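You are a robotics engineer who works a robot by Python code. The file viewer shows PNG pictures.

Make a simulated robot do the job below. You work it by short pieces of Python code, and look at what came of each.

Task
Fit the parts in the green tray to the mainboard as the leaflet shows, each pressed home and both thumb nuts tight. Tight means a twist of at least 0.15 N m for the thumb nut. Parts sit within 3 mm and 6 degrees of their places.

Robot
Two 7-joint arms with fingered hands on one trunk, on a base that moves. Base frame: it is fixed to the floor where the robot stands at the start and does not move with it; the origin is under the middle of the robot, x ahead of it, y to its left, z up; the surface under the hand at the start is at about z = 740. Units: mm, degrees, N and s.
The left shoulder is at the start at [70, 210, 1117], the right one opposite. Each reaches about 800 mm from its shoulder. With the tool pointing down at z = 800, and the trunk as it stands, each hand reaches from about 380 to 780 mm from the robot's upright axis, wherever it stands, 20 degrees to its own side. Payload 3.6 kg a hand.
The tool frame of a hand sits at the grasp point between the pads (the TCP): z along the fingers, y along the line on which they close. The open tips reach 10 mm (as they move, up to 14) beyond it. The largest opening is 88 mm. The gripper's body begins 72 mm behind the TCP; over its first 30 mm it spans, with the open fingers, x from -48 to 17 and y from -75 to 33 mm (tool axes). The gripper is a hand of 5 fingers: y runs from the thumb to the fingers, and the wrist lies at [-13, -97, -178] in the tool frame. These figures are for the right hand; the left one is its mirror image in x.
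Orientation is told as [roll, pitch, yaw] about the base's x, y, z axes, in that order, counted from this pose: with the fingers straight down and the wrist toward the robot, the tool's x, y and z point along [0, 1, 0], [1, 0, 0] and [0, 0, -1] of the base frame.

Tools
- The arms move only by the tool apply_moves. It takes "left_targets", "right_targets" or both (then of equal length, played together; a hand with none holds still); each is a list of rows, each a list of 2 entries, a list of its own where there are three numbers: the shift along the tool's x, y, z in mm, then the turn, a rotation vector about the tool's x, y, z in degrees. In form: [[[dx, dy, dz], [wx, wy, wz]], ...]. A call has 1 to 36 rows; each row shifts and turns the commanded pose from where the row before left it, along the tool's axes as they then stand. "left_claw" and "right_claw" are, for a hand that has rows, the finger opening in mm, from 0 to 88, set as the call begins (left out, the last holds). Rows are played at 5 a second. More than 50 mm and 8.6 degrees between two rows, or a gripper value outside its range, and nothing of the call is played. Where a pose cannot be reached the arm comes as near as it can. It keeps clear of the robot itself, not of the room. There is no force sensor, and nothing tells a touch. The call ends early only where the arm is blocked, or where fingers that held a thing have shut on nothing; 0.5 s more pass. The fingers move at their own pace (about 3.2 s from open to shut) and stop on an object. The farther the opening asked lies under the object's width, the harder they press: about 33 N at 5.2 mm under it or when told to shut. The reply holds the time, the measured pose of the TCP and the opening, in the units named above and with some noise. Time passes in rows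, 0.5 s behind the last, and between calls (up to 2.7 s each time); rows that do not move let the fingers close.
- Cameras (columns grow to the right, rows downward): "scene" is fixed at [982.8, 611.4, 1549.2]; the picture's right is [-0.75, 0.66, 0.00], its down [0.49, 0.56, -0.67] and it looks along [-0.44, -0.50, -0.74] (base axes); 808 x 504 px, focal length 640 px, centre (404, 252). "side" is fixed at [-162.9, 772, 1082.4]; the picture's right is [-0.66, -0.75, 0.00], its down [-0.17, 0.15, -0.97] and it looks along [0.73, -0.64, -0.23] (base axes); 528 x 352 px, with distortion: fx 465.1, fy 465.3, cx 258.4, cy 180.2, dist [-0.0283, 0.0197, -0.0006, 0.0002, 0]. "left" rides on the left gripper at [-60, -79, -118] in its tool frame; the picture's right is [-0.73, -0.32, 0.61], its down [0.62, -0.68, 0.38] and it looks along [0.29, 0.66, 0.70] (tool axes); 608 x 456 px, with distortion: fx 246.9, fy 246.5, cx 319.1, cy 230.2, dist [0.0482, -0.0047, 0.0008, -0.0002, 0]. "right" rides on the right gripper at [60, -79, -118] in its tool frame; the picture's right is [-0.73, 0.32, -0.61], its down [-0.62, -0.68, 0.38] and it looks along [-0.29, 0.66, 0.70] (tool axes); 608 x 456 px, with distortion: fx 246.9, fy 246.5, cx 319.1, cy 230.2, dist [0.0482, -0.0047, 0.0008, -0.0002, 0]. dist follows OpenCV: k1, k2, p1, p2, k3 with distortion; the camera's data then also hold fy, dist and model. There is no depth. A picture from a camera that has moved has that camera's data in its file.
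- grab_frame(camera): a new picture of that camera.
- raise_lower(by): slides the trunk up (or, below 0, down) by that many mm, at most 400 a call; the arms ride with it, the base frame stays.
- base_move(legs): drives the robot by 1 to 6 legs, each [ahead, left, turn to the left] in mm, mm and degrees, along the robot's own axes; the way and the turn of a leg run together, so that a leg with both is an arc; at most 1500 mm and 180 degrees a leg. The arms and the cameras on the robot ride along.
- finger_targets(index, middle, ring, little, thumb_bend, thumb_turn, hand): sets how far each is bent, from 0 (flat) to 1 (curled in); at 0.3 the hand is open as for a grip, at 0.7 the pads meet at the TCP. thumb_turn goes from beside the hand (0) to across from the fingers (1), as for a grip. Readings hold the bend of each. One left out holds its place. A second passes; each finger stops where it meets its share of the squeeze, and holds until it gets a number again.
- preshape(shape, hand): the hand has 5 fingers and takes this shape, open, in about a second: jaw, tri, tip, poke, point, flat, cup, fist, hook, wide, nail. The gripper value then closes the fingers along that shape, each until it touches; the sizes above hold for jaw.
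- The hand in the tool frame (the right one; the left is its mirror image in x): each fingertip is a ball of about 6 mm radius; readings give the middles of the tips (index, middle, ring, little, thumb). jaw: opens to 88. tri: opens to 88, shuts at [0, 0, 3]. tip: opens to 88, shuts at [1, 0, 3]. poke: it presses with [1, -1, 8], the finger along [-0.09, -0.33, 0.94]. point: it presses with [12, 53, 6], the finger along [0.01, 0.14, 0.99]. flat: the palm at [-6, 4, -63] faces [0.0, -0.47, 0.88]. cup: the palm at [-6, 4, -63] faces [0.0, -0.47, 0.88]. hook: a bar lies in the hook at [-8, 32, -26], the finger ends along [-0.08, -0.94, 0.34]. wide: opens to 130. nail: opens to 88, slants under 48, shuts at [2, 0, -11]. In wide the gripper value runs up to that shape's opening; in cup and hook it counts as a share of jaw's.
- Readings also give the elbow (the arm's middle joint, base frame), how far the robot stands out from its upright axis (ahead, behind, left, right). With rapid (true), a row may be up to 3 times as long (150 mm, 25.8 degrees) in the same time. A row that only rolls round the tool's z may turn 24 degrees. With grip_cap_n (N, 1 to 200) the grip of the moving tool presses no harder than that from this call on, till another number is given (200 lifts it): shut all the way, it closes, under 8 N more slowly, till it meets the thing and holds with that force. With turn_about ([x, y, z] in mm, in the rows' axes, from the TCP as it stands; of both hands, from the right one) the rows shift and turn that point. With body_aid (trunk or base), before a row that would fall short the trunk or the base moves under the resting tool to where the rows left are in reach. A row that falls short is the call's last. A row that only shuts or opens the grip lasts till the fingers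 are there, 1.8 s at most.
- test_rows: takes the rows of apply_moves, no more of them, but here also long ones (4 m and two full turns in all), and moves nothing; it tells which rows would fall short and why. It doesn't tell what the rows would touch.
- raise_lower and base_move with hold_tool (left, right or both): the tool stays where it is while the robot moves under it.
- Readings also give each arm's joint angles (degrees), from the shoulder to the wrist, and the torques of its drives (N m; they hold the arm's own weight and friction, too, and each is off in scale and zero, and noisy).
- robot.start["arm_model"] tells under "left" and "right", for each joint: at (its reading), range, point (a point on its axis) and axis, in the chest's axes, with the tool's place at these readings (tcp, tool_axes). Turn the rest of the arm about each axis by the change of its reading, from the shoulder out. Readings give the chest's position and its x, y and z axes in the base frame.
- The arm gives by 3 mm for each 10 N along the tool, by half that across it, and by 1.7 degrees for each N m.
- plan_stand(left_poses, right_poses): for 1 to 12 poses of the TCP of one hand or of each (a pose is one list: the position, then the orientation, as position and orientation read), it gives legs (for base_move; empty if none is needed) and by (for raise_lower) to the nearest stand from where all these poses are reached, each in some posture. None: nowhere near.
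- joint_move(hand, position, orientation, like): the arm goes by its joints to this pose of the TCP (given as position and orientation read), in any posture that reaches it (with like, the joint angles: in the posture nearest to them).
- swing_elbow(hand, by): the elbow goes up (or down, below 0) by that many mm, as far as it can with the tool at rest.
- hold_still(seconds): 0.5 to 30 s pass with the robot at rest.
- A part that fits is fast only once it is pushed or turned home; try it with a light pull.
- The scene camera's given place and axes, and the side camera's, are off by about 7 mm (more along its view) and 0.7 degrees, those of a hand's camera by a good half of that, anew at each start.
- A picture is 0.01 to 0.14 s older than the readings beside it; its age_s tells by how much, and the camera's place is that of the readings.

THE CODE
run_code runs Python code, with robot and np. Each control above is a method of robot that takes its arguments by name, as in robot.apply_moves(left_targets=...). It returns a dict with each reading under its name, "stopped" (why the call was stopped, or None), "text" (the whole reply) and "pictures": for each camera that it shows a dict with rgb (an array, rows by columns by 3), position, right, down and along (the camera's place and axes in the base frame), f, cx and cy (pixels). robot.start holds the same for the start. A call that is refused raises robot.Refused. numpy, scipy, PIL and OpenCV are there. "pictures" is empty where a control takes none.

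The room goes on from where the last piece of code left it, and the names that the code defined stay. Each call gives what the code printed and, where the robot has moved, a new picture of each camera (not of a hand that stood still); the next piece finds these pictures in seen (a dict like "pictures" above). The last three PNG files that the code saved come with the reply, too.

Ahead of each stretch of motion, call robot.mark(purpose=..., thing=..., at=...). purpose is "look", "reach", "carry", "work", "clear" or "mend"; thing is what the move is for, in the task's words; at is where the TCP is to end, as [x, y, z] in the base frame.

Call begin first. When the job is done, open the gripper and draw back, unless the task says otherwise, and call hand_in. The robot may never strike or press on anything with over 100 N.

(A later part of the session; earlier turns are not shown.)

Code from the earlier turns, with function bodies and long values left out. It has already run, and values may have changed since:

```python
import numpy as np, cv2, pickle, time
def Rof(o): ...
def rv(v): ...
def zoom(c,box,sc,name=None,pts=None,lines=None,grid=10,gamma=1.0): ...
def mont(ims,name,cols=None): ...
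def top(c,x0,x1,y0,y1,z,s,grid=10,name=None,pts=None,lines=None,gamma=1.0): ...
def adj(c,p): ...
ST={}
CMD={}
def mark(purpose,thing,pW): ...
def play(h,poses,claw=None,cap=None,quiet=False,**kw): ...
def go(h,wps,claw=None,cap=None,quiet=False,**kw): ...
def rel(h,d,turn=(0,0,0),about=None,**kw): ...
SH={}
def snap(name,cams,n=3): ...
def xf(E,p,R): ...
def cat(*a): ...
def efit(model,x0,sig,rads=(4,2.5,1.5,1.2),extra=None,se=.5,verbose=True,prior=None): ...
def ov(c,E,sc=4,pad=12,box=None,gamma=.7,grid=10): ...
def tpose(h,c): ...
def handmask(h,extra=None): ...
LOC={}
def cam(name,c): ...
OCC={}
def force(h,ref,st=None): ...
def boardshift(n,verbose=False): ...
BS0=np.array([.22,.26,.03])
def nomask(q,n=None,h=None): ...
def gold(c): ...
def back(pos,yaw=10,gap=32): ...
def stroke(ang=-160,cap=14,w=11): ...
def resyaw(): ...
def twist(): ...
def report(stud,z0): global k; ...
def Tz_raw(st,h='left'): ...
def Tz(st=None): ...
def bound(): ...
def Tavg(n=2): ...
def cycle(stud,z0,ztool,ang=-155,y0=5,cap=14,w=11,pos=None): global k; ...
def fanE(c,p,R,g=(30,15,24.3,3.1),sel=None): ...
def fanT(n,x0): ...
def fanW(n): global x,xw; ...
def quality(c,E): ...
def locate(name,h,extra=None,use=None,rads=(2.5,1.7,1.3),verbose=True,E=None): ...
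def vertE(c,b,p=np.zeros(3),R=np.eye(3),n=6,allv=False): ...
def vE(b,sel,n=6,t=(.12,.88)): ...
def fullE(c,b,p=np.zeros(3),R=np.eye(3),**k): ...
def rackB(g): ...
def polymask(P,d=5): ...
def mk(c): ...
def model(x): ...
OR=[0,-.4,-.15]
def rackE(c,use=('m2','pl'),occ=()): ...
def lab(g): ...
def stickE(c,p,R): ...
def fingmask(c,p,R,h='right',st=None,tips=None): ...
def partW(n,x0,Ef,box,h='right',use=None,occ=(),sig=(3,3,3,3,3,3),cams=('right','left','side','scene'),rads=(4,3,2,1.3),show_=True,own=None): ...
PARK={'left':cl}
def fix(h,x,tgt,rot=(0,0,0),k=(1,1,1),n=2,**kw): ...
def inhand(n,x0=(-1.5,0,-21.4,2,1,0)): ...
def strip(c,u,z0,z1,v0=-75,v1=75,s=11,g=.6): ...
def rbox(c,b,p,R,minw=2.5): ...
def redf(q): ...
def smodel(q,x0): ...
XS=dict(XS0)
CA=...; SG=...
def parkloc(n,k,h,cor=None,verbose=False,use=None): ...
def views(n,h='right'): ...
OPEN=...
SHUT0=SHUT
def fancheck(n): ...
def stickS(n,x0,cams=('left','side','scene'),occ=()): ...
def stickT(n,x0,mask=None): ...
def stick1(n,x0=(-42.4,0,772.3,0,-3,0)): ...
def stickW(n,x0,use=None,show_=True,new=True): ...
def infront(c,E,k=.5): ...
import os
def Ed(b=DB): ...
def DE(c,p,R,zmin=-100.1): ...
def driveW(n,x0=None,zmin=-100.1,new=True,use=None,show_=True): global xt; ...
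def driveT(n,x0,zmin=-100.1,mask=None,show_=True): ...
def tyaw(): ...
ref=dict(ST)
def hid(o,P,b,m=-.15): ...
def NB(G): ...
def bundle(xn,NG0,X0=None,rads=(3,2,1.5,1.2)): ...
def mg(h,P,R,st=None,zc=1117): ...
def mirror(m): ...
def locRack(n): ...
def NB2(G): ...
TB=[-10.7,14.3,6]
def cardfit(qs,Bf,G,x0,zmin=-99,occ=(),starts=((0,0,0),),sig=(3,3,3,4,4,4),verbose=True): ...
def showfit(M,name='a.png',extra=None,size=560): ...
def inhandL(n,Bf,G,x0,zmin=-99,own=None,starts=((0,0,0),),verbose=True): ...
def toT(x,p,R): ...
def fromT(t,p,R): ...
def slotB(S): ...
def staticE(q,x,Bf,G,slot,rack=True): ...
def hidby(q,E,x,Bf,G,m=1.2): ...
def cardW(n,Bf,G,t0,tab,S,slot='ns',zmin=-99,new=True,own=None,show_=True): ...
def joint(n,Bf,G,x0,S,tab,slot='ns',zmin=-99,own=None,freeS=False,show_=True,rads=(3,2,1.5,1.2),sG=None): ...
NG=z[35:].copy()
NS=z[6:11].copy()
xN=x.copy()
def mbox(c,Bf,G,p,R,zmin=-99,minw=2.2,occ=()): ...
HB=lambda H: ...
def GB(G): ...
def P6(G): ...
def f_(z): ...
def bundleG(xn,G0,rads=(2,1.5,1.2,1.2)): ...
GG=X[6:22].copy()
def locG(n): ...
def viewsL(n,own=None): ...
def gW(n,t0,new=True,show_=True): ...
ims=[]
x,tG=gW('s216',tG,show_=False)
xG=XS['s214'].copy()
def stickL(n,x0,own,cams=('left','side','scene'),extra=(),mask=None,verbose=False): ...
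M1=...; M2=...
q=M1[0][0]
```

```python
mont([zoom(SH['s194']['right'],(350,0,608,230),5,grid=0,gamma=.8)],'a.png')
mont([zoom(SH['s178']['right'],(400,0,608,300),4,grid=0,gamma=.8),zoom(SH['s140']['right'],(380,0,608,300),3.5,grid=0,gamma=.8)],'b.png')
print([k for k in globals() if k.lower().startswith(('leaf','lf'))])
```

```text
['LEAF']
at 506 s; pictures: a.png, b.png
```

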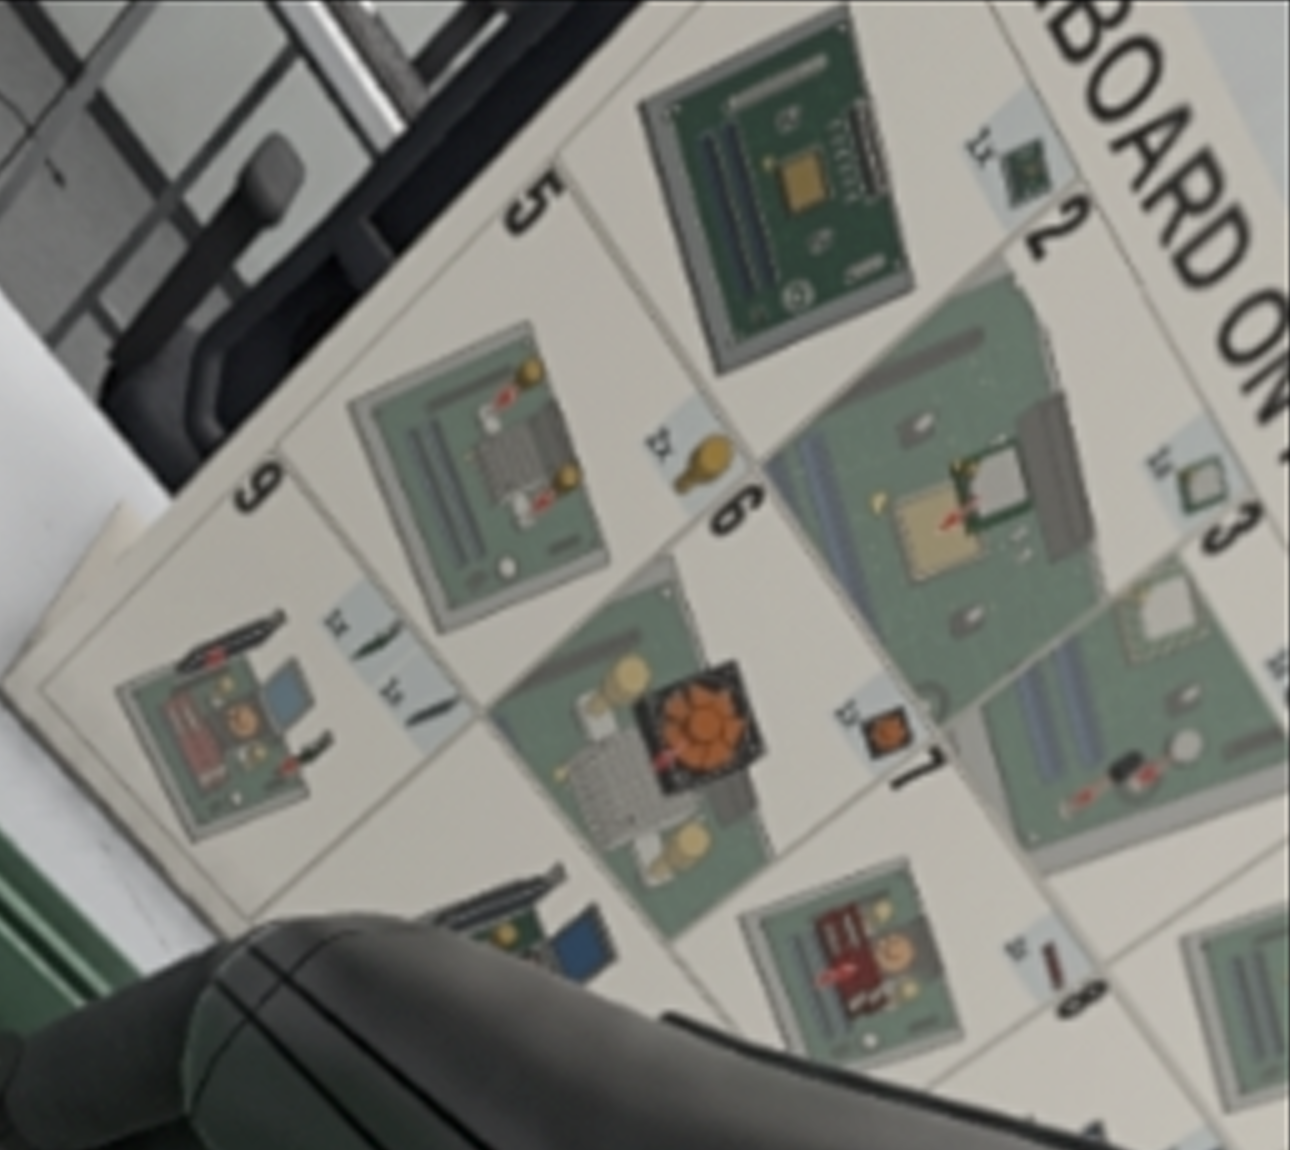

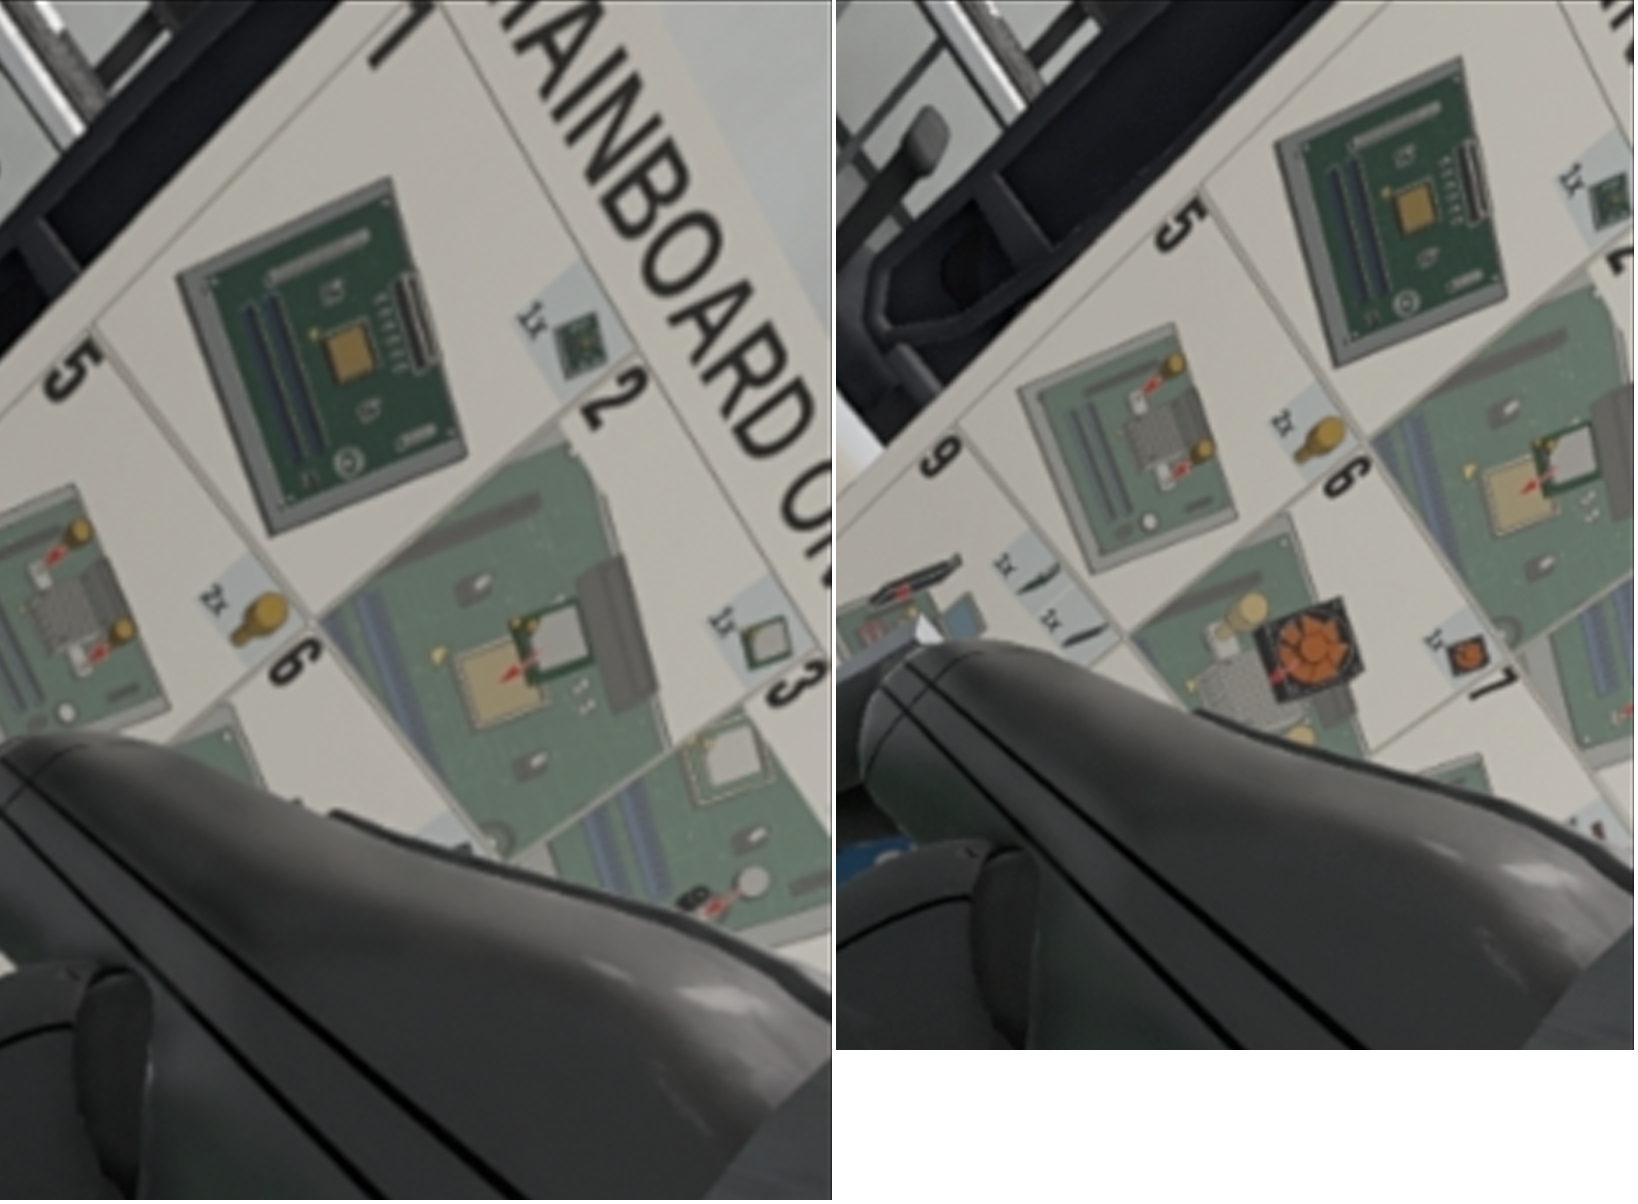

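```python
OCC['gpu']=[-62.5,82,78.5,97,772,828.5]
mark('clear','graphics card',[-5,175,865])
p,R=CMD['left']; p1=p+[-.8,-2.2,-2.7]
play('left',[(p1,R)]*3+[(p1+[0,0,1],R)],claw=40)
assert ST['left_finger_gap']>22
go('left',[(p1+[0,4,34],R),([-5,175,865],Rof([0,0,-90]))],rnd=18,v=30)
snap('s217',['right','left','scene','side'])
c0=cam('s217','left')
c=locate('s217','left',E=cat(staticE(c0,xG,GB,GG,None)))
PARK['left']=nomask(c)
x,M=cardfit([q for i,q in enumerate(viewsL('s217',handmask('left'))) if i!=1],GB,GG,xG)
a1,M1=stickL('s217',[-42.4,0,772.2,0,0,0],'m1'); a2,M2=stickL('s217',[-66.3,0,772.2,0,0,0],'m2'); print(a1,a2)
LOC['s217','right']=nomask(PARK['right'],'s217','right'); kk={k:OCC.pop(k) for k in('nic','nicb','nicc')}
x,z=joint('s217',NB,NG,xN,NS,TB,own=handmask('left')); OCC.update(kk)
```

```text
t=507.3 left p=[  9.28  86.67 822.52] o=[ -0.5   -0.1  -90.04] gap=39.7 stop=None meas-cmd=[ 0.99 -0.16  1.04] drot=[-0.3  -0.13  0.2 ]
   q [91.2, 55.6, -113.1, 95.1, 126.8, -49.3, -71.0] tau [11.87, -0.39, 5.61, -0.19, 0.36, 0.09, 0.03]
   tips [[-6.7, 26.3, 2.7], [7.4, 26.2, 3.3], [20.9, -6.5, -48.8], [31.1, -7.2, -54.6], [0.2, -27.0, 3.4]] bend [0.52, 0.52, 0.97, 0.98, 0.52, 1.0]
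t=509.4 left p=[ -4.4  175.45 864.6 ] o=[  0.15  -0.25 -89.97] gap=39.7 stop=None meas-cmd=[ 0.6   0.45 -0.4 ] drot=[-0.25 -0.15  0.03]
   q [97.6, 67.6, -113.1, 94.4, 130.0, -61.2, -79.3] tau [10.73, -1.96, 5.57, -0.37, 0.39, 0.06, 0.06]
s217 left true tool [ -4.74 175.47 863.67] [ -0.12  -0.61 -90.13] true-cmd [ 0.26  0.47 -1.33] true-cam [-0.33  0.02 -0.93] true-read [-0.44  0.3  -1.43]
   alt [(126, 0.0), (126, 0.0), (126, 0.0), (126, 0.0), (125, 0.0)]
x [  9.42  81.83 770.76  -0.62  -0.26   0.07] 
  sd [0.13 0.13 0.14 0.2  0.15 0.1 ] [(70, 162, 0.15), (101, 114, 0.23), (104, 104, 0.27)]
[-43.09  -0.1  772.01  -0.11   1.74   0.19] [-66.27  -0.79 772.1   -0.14   0.26   0.19]
s217 card [ 47.71 -89.49 771.98   0.21   0.27  -0.79] slot [ 49.33 -89.8   15.76   4.   772.29] cams [ 0.08  0.19 -0.01] [-0.06  0.42 -0.27] q [136, 171, 209, 318]
   tab ends - slot top centre [-12.35   0.48  -6.26  12.65   0.13  -6.38] mid [ 0.15  0.3  -6.32] F [-0.34  1.35  3.05]
at 509 s; pictures: scene, left, side, a.png
```

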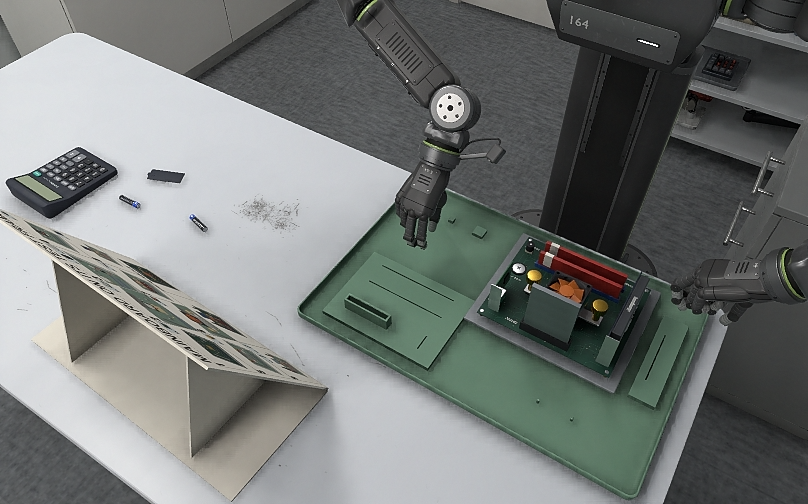

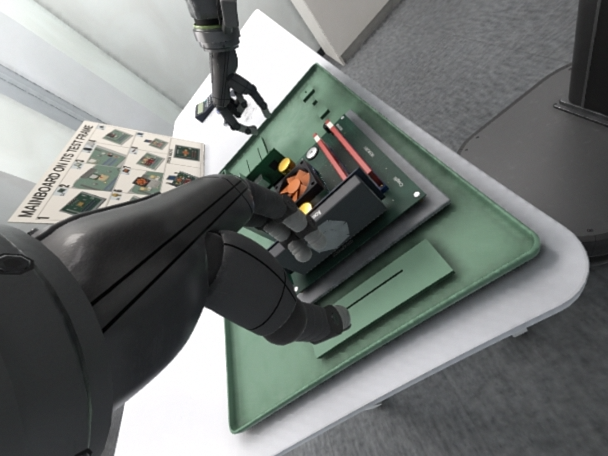

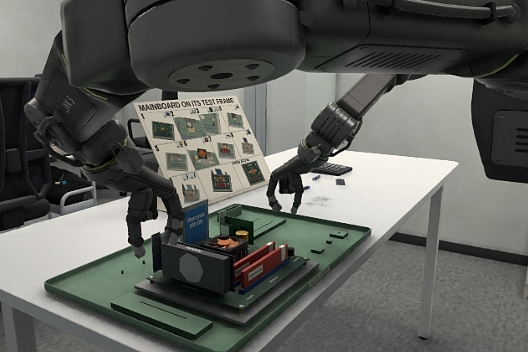

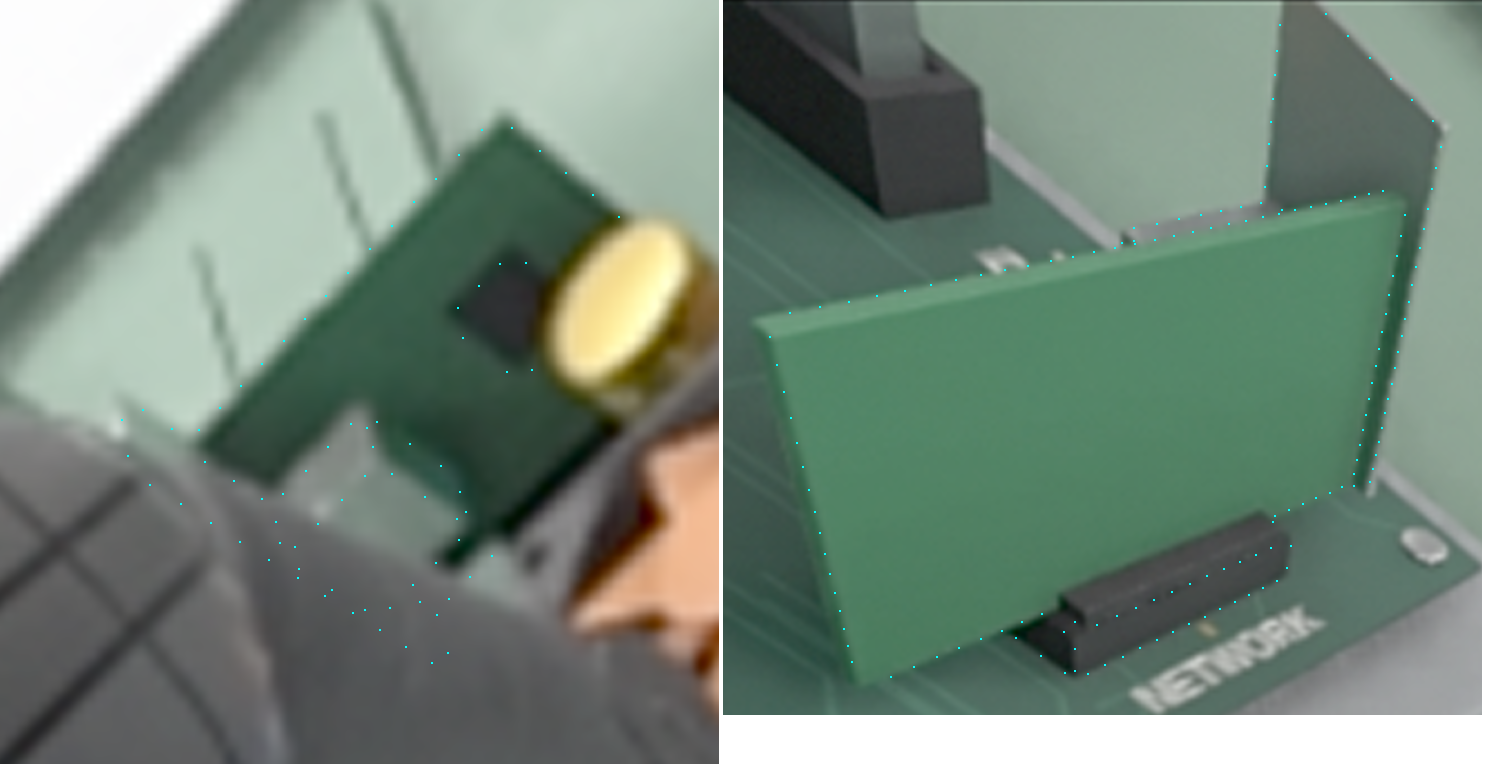

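```python
mark('reach','memory stick',[-41,-44,796.5])
go('right',[([-30,-130,828],OR),([-40.8,-45.5,826],OR),([-40.8,-45.5,813],OR)],claw=13,cap=8,rnd=14,v=35)
SHUT=SHUT0|OPEN
def sticks(n,x1,x2,new=True,show_=True):
    if new: snap(n,['right','left','scene','side'])
    LOC.pop((n,'right'),None); c0=cam(n,'right'); k=OCC.pop('gpu')
    E=cat(staticE(c0,xG,GB,GG,None)); OCC['gpu']=k
    c=locate(n,'right',E=E)
    q=nomask(PARK['left'],n,'left'); p,R=tpose('right',c); q['mask']=handmask('left')|fingmask(q,p,R,'right',SH[n]['st']); E=staticE(q,xG,GB,GG,None)
    z=efit(lambda x:[(adj(q,x),E)],np.zeros(6),[1,1,1,.15,.15,.15],rads=(2.5,1.7,1.3),verbose=False); LOC[n,'left']=adj(q,z)
    out=[]; ims=[]; Ms=[]
    for own,x0 in (('m1',x1),('m2',x2)):
        x0=np.array(x0,float); keep=OCC.pop(own)
        try: M=[(adj(redf(q),np.r_[CA[3*i:3*i+3]*(i!=1),0,0,0]),smodel(q,x0)(SG)) for i,q in enumerate(views(n))]
        finally: OCC[own]=keep
        mod=lambda x:[(q,xf(E,x[:3],rv(x[3:]))) for q,E in M]; res=[]
        for dz in (0,1.5):
          for a in (-5,-2.5,0,2.5,5):
            x=efit(mod,x0+[a*.05,0,dz,0,a,0],[.3,1,2,2,5,.2],rads=(2.5,1.7,1.3),verbose=False); res.append((sum(quality(q,E) for q,E in mod(x)),x))
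        x=efit(mod,max(res,key=lambda r:r[0])[1],[.3,5,5,5,5,.2],rads=(1.7,1.3),verbose=False); out.append(x); Ms.append(mod(x))
        print('  ',own,x,'top',x[:3]+rv(x[3:])@[0,0,27.2])
    print('   F',force('right',ref,SH[n]['st'])[:3],'gap',SH[n]['st']['right_finger_gap'],[SH[n]['st']['right_fingertips'][i] for i in(0,1,4)],'tray',boardshift(n)-BS0)
    if show_: showfit([(a[0],cat(a[1],b[1])) for a,b in zip(*Ms)],size=640)
    return out
ref=dict(ST)
x1,x2=sticks('s218',[-42.4,0,772.2,0,1,0],[-66.3,-.2,772.2,0,2,0])
```

```text
t=511.6 right p=[-41.12 -45.2  811.53] o=[0.11 0.04 0.31] gap=12.9 stop=None meas-cmd=[-0.32  0.3  -1.47] drot=[0.1  0.44 0.46]
   q [99.7, -0.4, -122.7, 109.3, -128.6, 72.3, -56.2] tau [19.12, -1.17, 6.07, -0.7, -0.61, 0.22, 0.18]
   tips [[6.9, 12.5, 3.3], [-6.7, 12.3, 3.6], [-20.7, -5.9, -46.3], [-31.2, -6.8, -52.2], [0.7, -12.9, 1.9]] bend [0.64, 0.64, 0.95, 0.96, 0.64, 1.0]
s218 right true tool [-41.68 -43.13 811.4 ] [-0.17 -0.11 -0.01] true-cmd [-0.88  2.37 -1.6 ] true-cam [-0.57  2.07 -0.13] true-read [-0.31  0.55 -0.5 ]
   alt [(179, 0.0), (179, 0.0), (179, 0.0), (140, 3.4), (100, 1.8)]
   m1 [-42.36   0.38 772.09   0.16   0.01  -0.01] top [-42.36   0.3  799.29]
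   m2 [-66.44  -0.03 772.27  -0.05   0.59  -0.03] top [-66.16  -0.01 799.47]
   F [-0. -0. -0.] gap 12.9 [[6.9, 12.5, 3.3], [-6.7, 12.3, 3.6], [0.7, -12.9, 1.9]] tray [-0.25 -0.03  0.03]
at 512 s; pictures: scene, right, side, a.png
```

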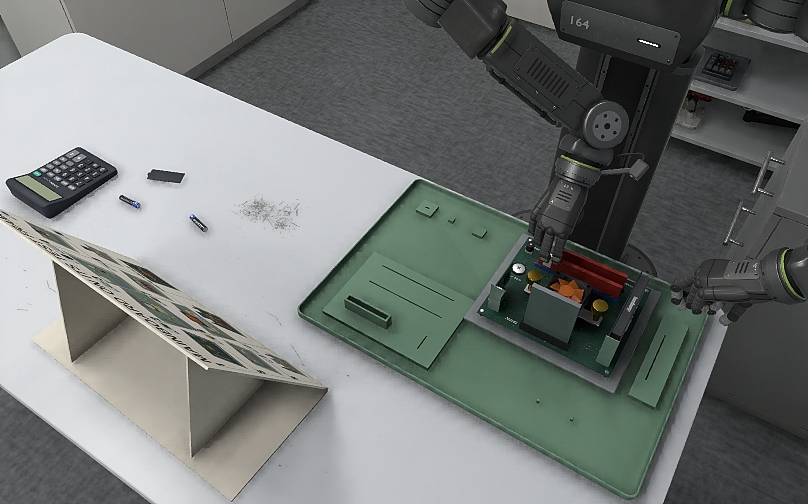

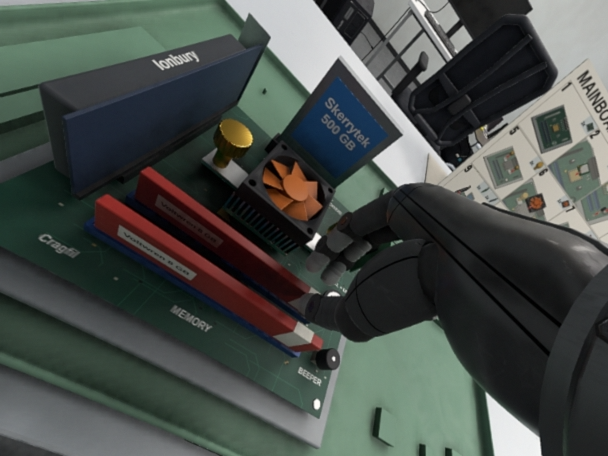

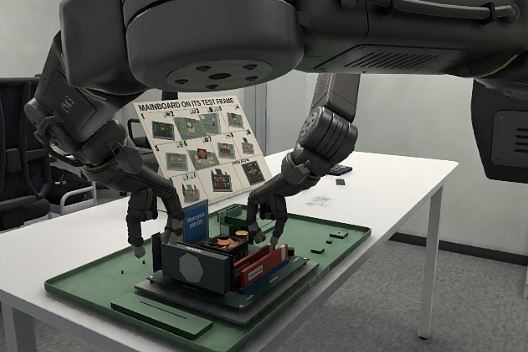

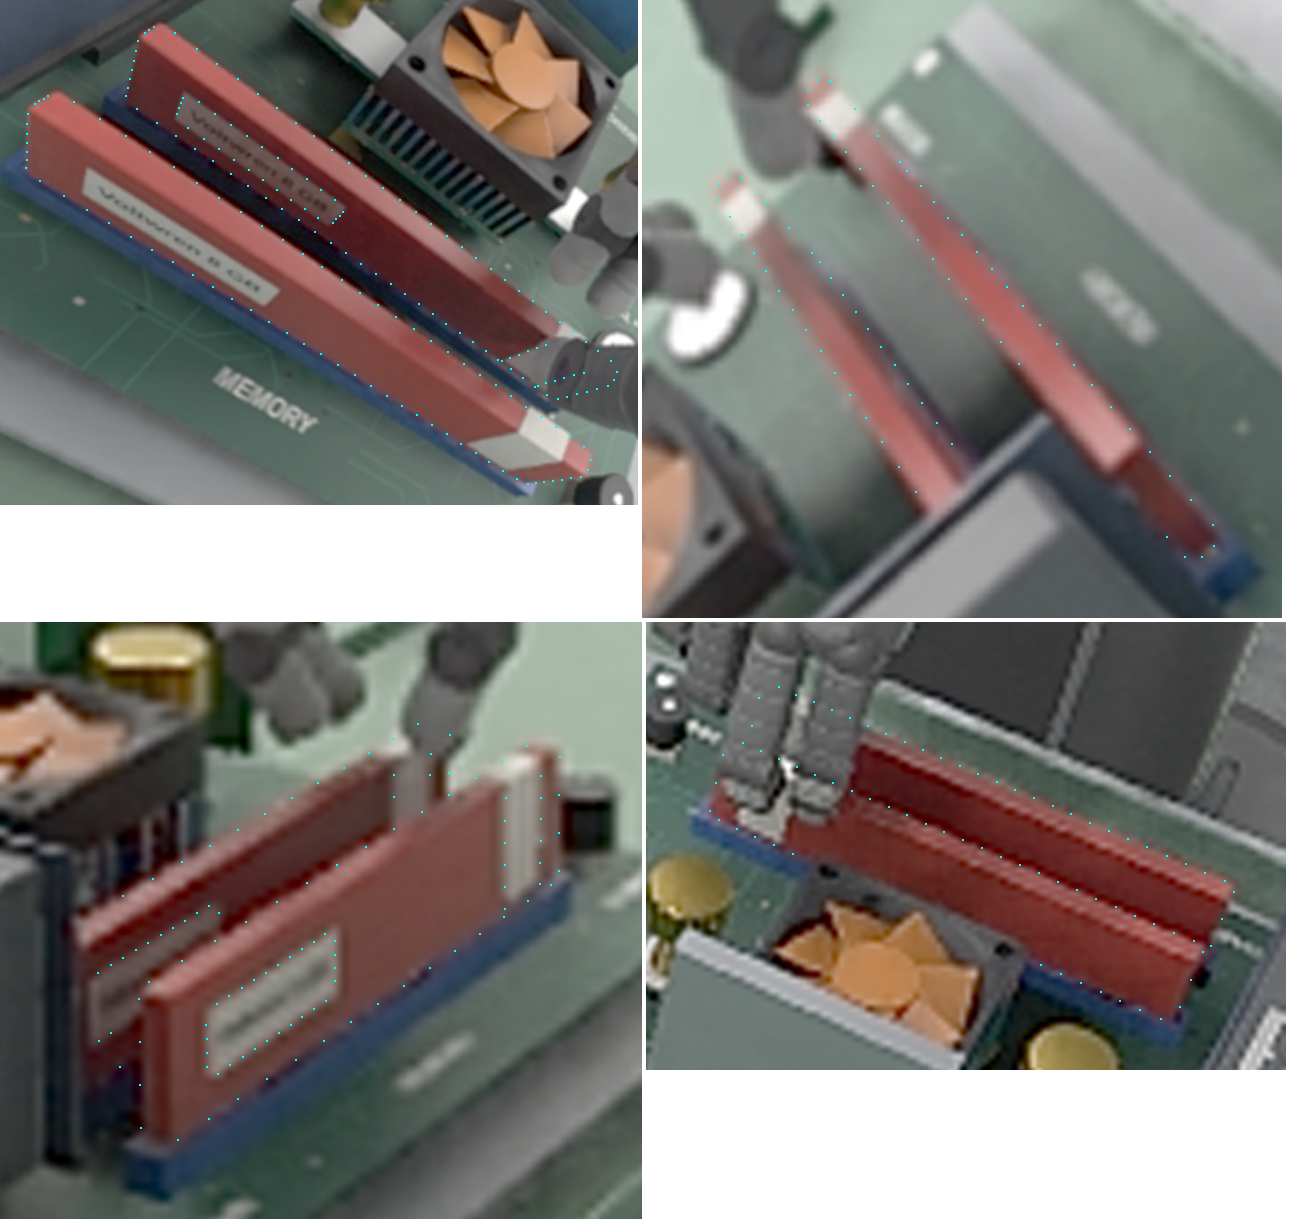

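```python
p,R=CMD['right']
go('right',[(p+[1.1,0,-3],R),(p+[1.1,0,-14.7],R)],n=4,quiet=True)
x1,x2=sticks('s219',x1,x2)
```

```text
s219 right true tool [-39.5  -44.01 797.94] [-0.13 -0.09  0.01] true-cmd [ 0.2   1.49 -0.36] true-cam [-0.22  1.93  1.03] true-read [-1.85  1.18  0.64]
   alt [(170, 0.0), (169, 0.0), (169, 0.0), (169, 0.2), (130, 3.7)]
   m1 [-42.36   0.4  772.08   0.16   0.04  -0.02] top [-42.34   0.32 799.28]
   m2 [-66.41  -0.09 772.26   0.04   0.65   0.03] top [-66.1   -0.11 799.46]
   F [-0.29 -0.38 -1.66] gap 12.9 [[6.9, 12.5, 3.3], [-6.7, 12.3, 3.6], [0.7, -12.9, 1.9]] tray [-0.28 -0.04  0.04]
at 513 s; pictures: scene, right, side, a.png
```

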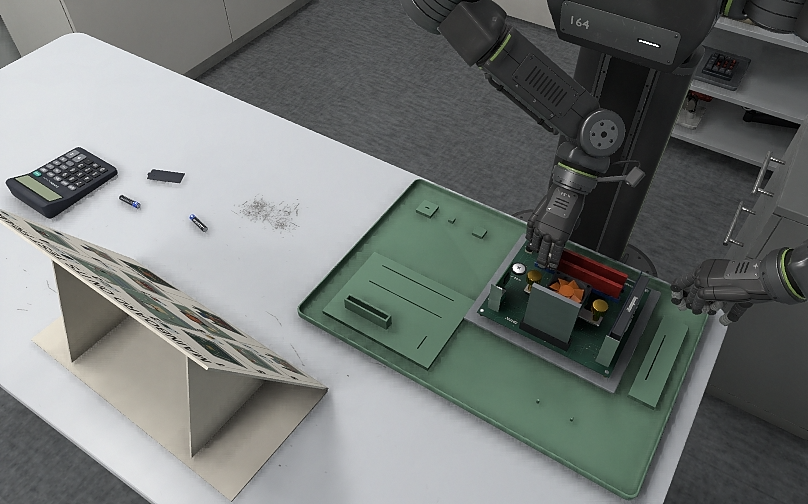

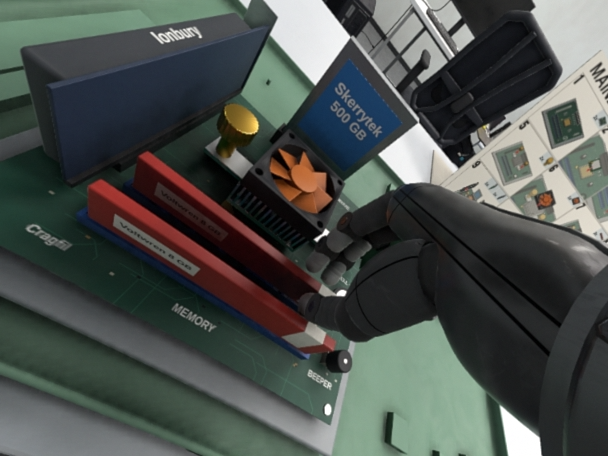

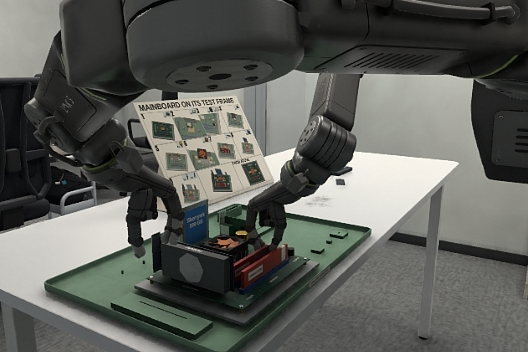

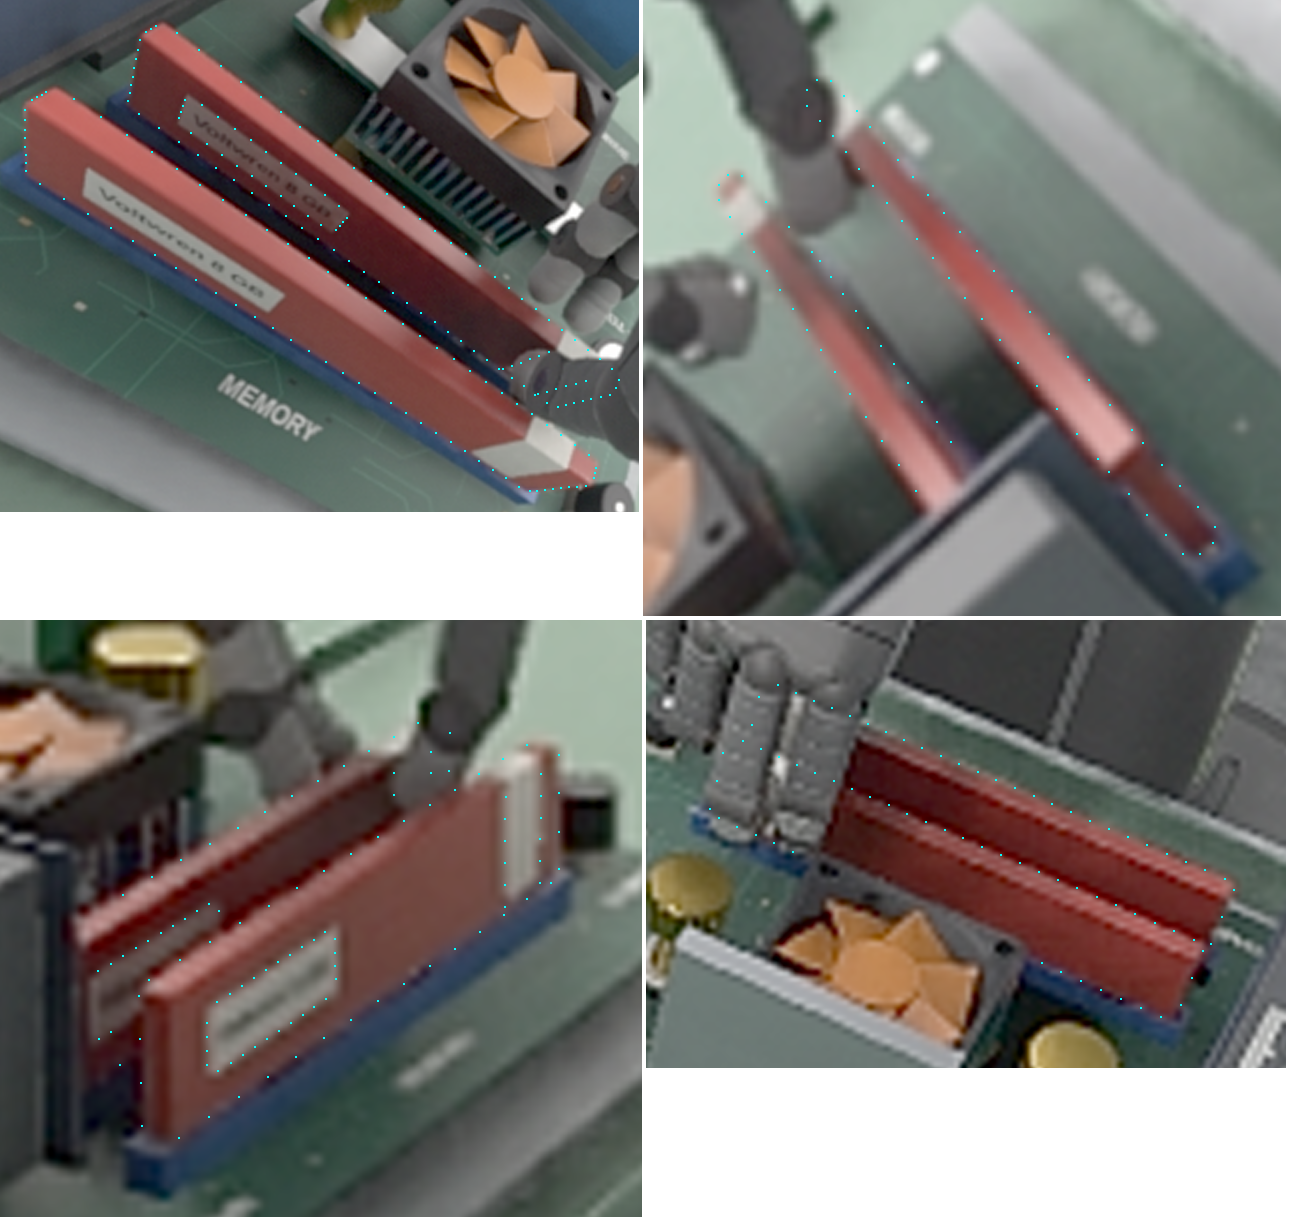

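```python
ref=dict(ST); mark('work','memory stick',[-40,-44,796.5])
p,R=CMD['right']
play('right',[(p+[0,0,-1.5],R)]*4,claw=0,cap=12,quiet=True)
x1,x2=sticks('s220',x1,x2)
```

```text
s220 right true tool [-39.6  -43.55 795.92] [-0.13 -0.02  0.04] true-cmd [ 0.1   1.95 -0.88] true-cam [-1.26  1.58  0.12] true-read [0.01 0.55 0.42]
   alt [(169, 0.0), (168, 0.0), (168, 0.0), (127, 3.3), (126, 2.4)]
   m1 [-42.18   0.42 772.07   0.15   1.19   0.07] top [-41.61   0.35 799.26]
   m2 [-66.44  -0.03 772.43  -0.06   0.63   0.  ] top [-66.14  -0.   799.63]
   F [-1.84  0.56  0.44] gap 1.9 [[7.3, 5.3, 3.2], [-8.0, 4.6, 2.9], [-0.2, -8.7, 1.9]] tray [-0.27 -0.04  0.03]
at 514 s; pictures: scene, right, side, a.png
```

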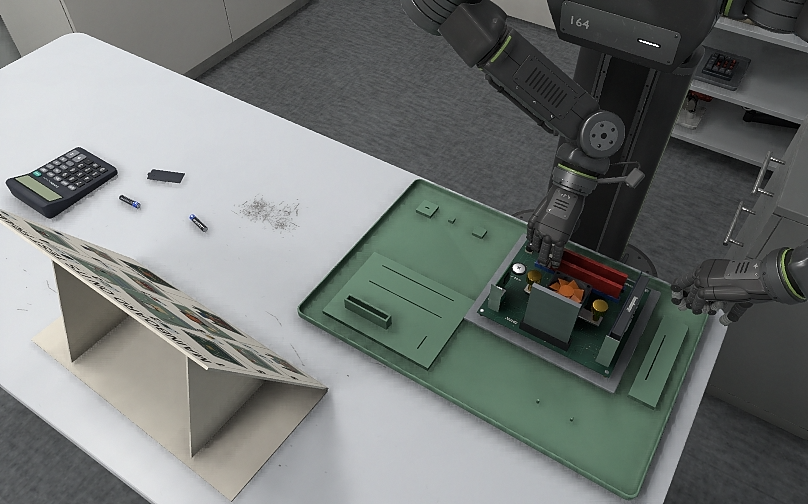

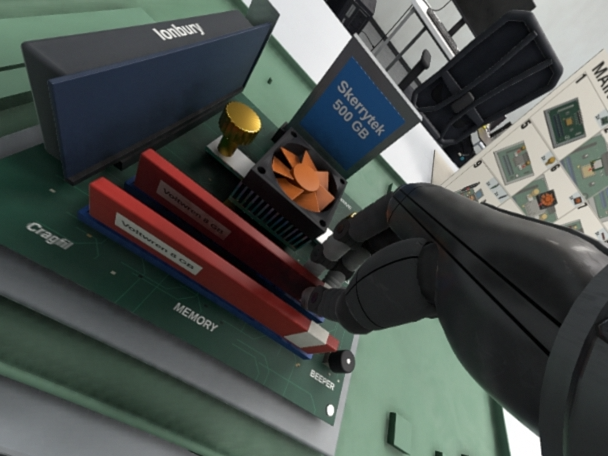

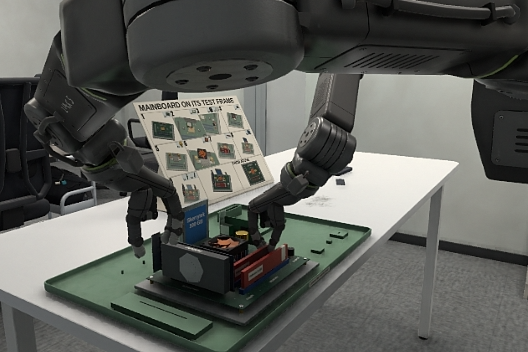

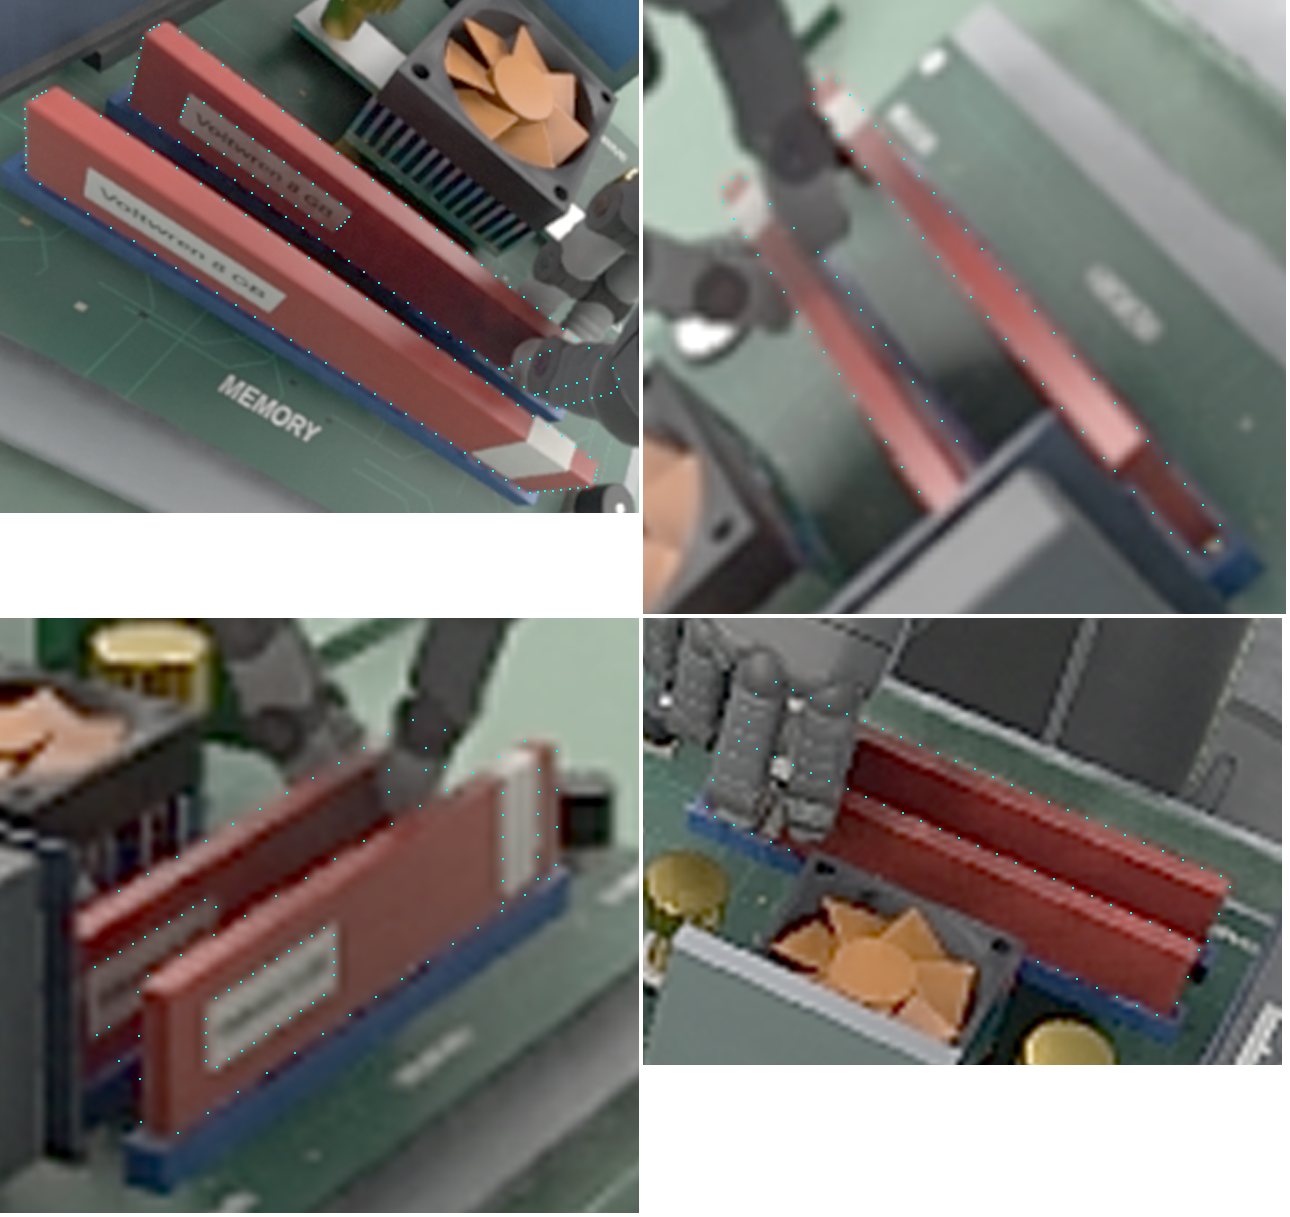

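```python
p,R=CMD['right']
play('right',[(p+[-.9,0,-z_],R) for z_ in (.5,2.5,5,7.5,9.5,9.5)],claw=0,cap=24,quiet=True)
x1,x2=sticks('s221',x1,x2)
```

```text
s221 right true tool [-39.44 -43.57 794.04] [-0.02 -0.33 -0.07] true-cmd [1.16 1.93 6.74] true-cam [-0.11  0.63  0.49] true-read [-0.18  1.77  0.44]
   alt [(166, 0.0), (166, 0.0), (166, 0.0), (155, 0.8), (116, 3.3)]
   m1 [-42.1    0.37 772.03   0.18   2.06   0.05] top [-41.13   0.29 799.21]
   m2 [-66.39  -0.05 772.29   0.07   0.51   0.03] top [-66.15  -0.09 799.49]
   F [-0.62 -0.78 23.88] gap 0.3 [[6.0, 4.3, 3.3], [-5.9, 5.1, 1.9], [1.1, -8.3, 2.5]] tray [-0.25 -0.02  0.05]
at 516 s; pictures: scene, side, a.png
```

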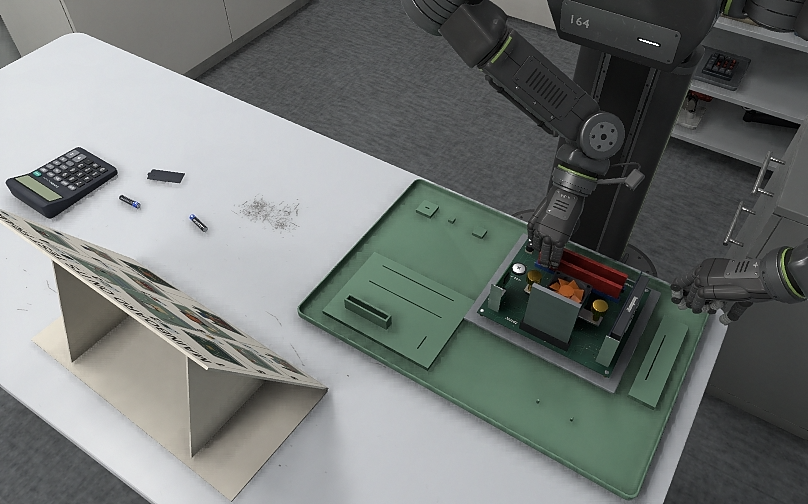

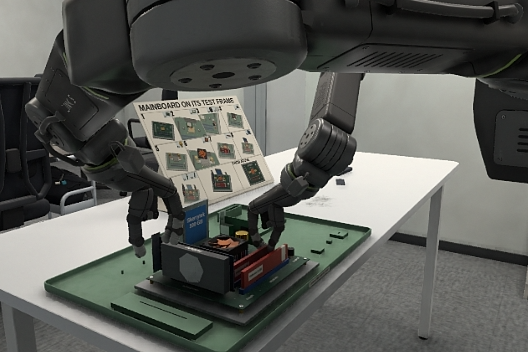

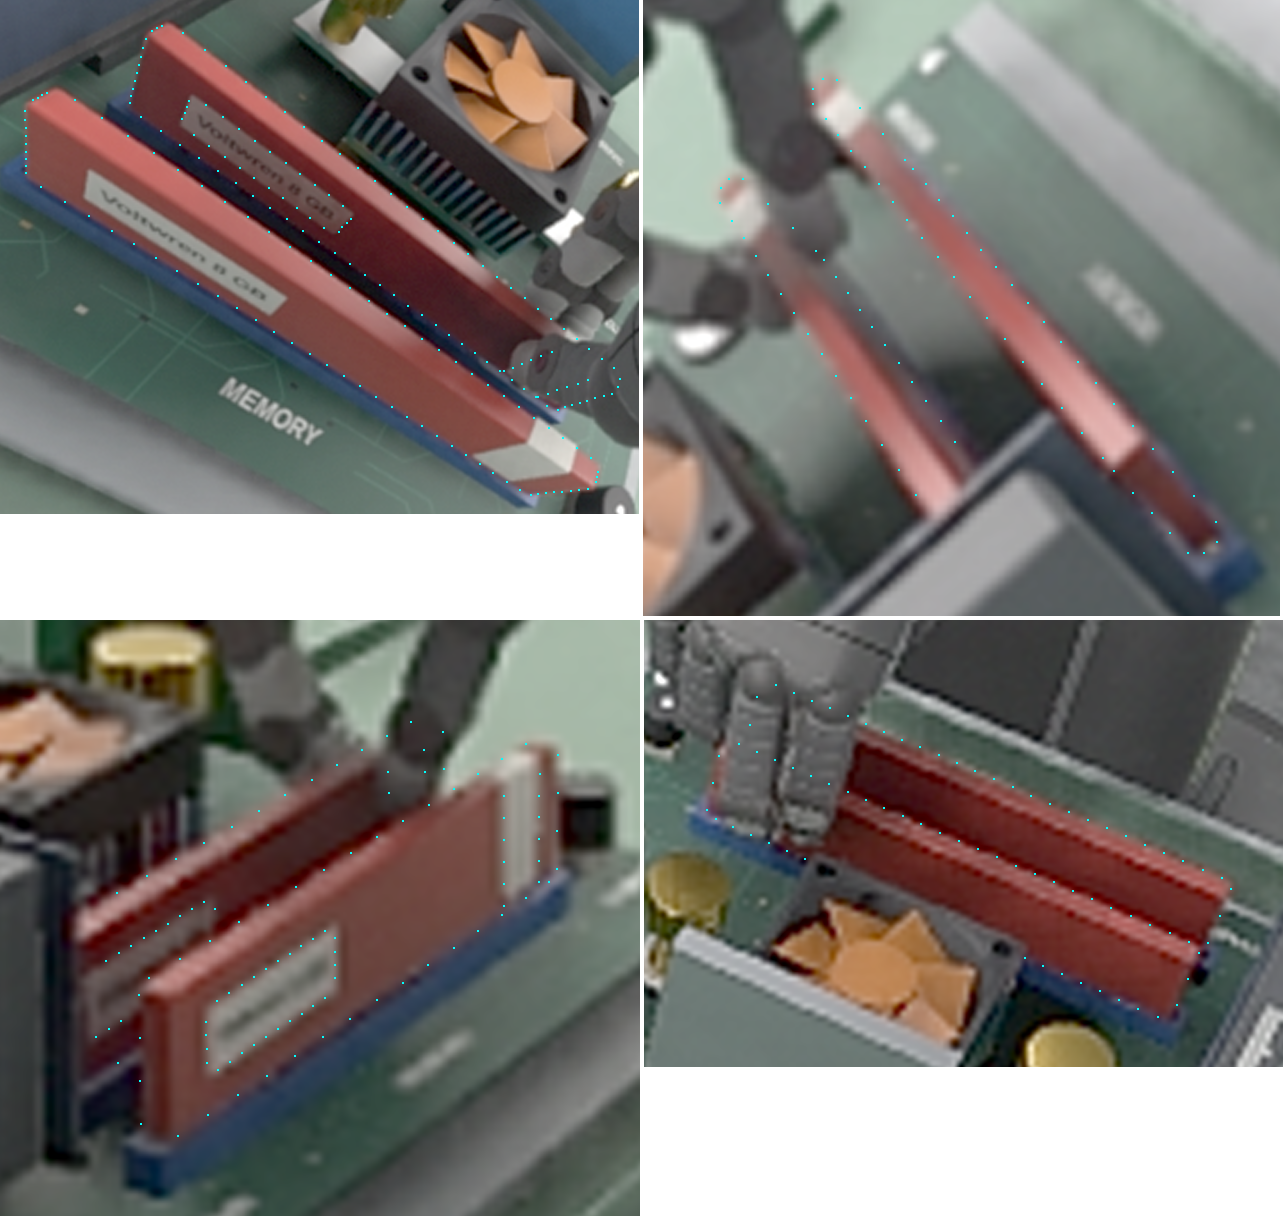

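```python
rel('right',[-1.6,0,-1],n=4,quiet=True)
x1,x2=sticks('s222',x1,x2,show_=False)
```

```text
s222 right true tool [-40.04 -43.68 793.9 ] [ 0.01 -0.42 -0.03] true-cmd [2.16 1.82 7.6 ] true-cam [0.03 0.46 0.37] true-read [-1.29  0.67  1.5 ]
   alt [(168, 0.0), (167, 0.0), (167, 0.0), (153, 0.8), (117, 4.2)]
   m1 [-42.22   0.41 772.01   0.1    1.15  -0.02] top [-41.67   0.37 799.21]
   m2 [-66.35  -0.09 772.24   0.08   0.48   0.01] top [-66.13  -0.13 799.44]
   F [ 0.43  0.94 27.74] gap 0.4 [[5.8, 5.0, 2.9], [-5.9, 5.1, 1.9], [0.0, -7.0, 2.0]] tray [-0.3  -0.02  0.04]
at 517 s; pictures: scene, side
```

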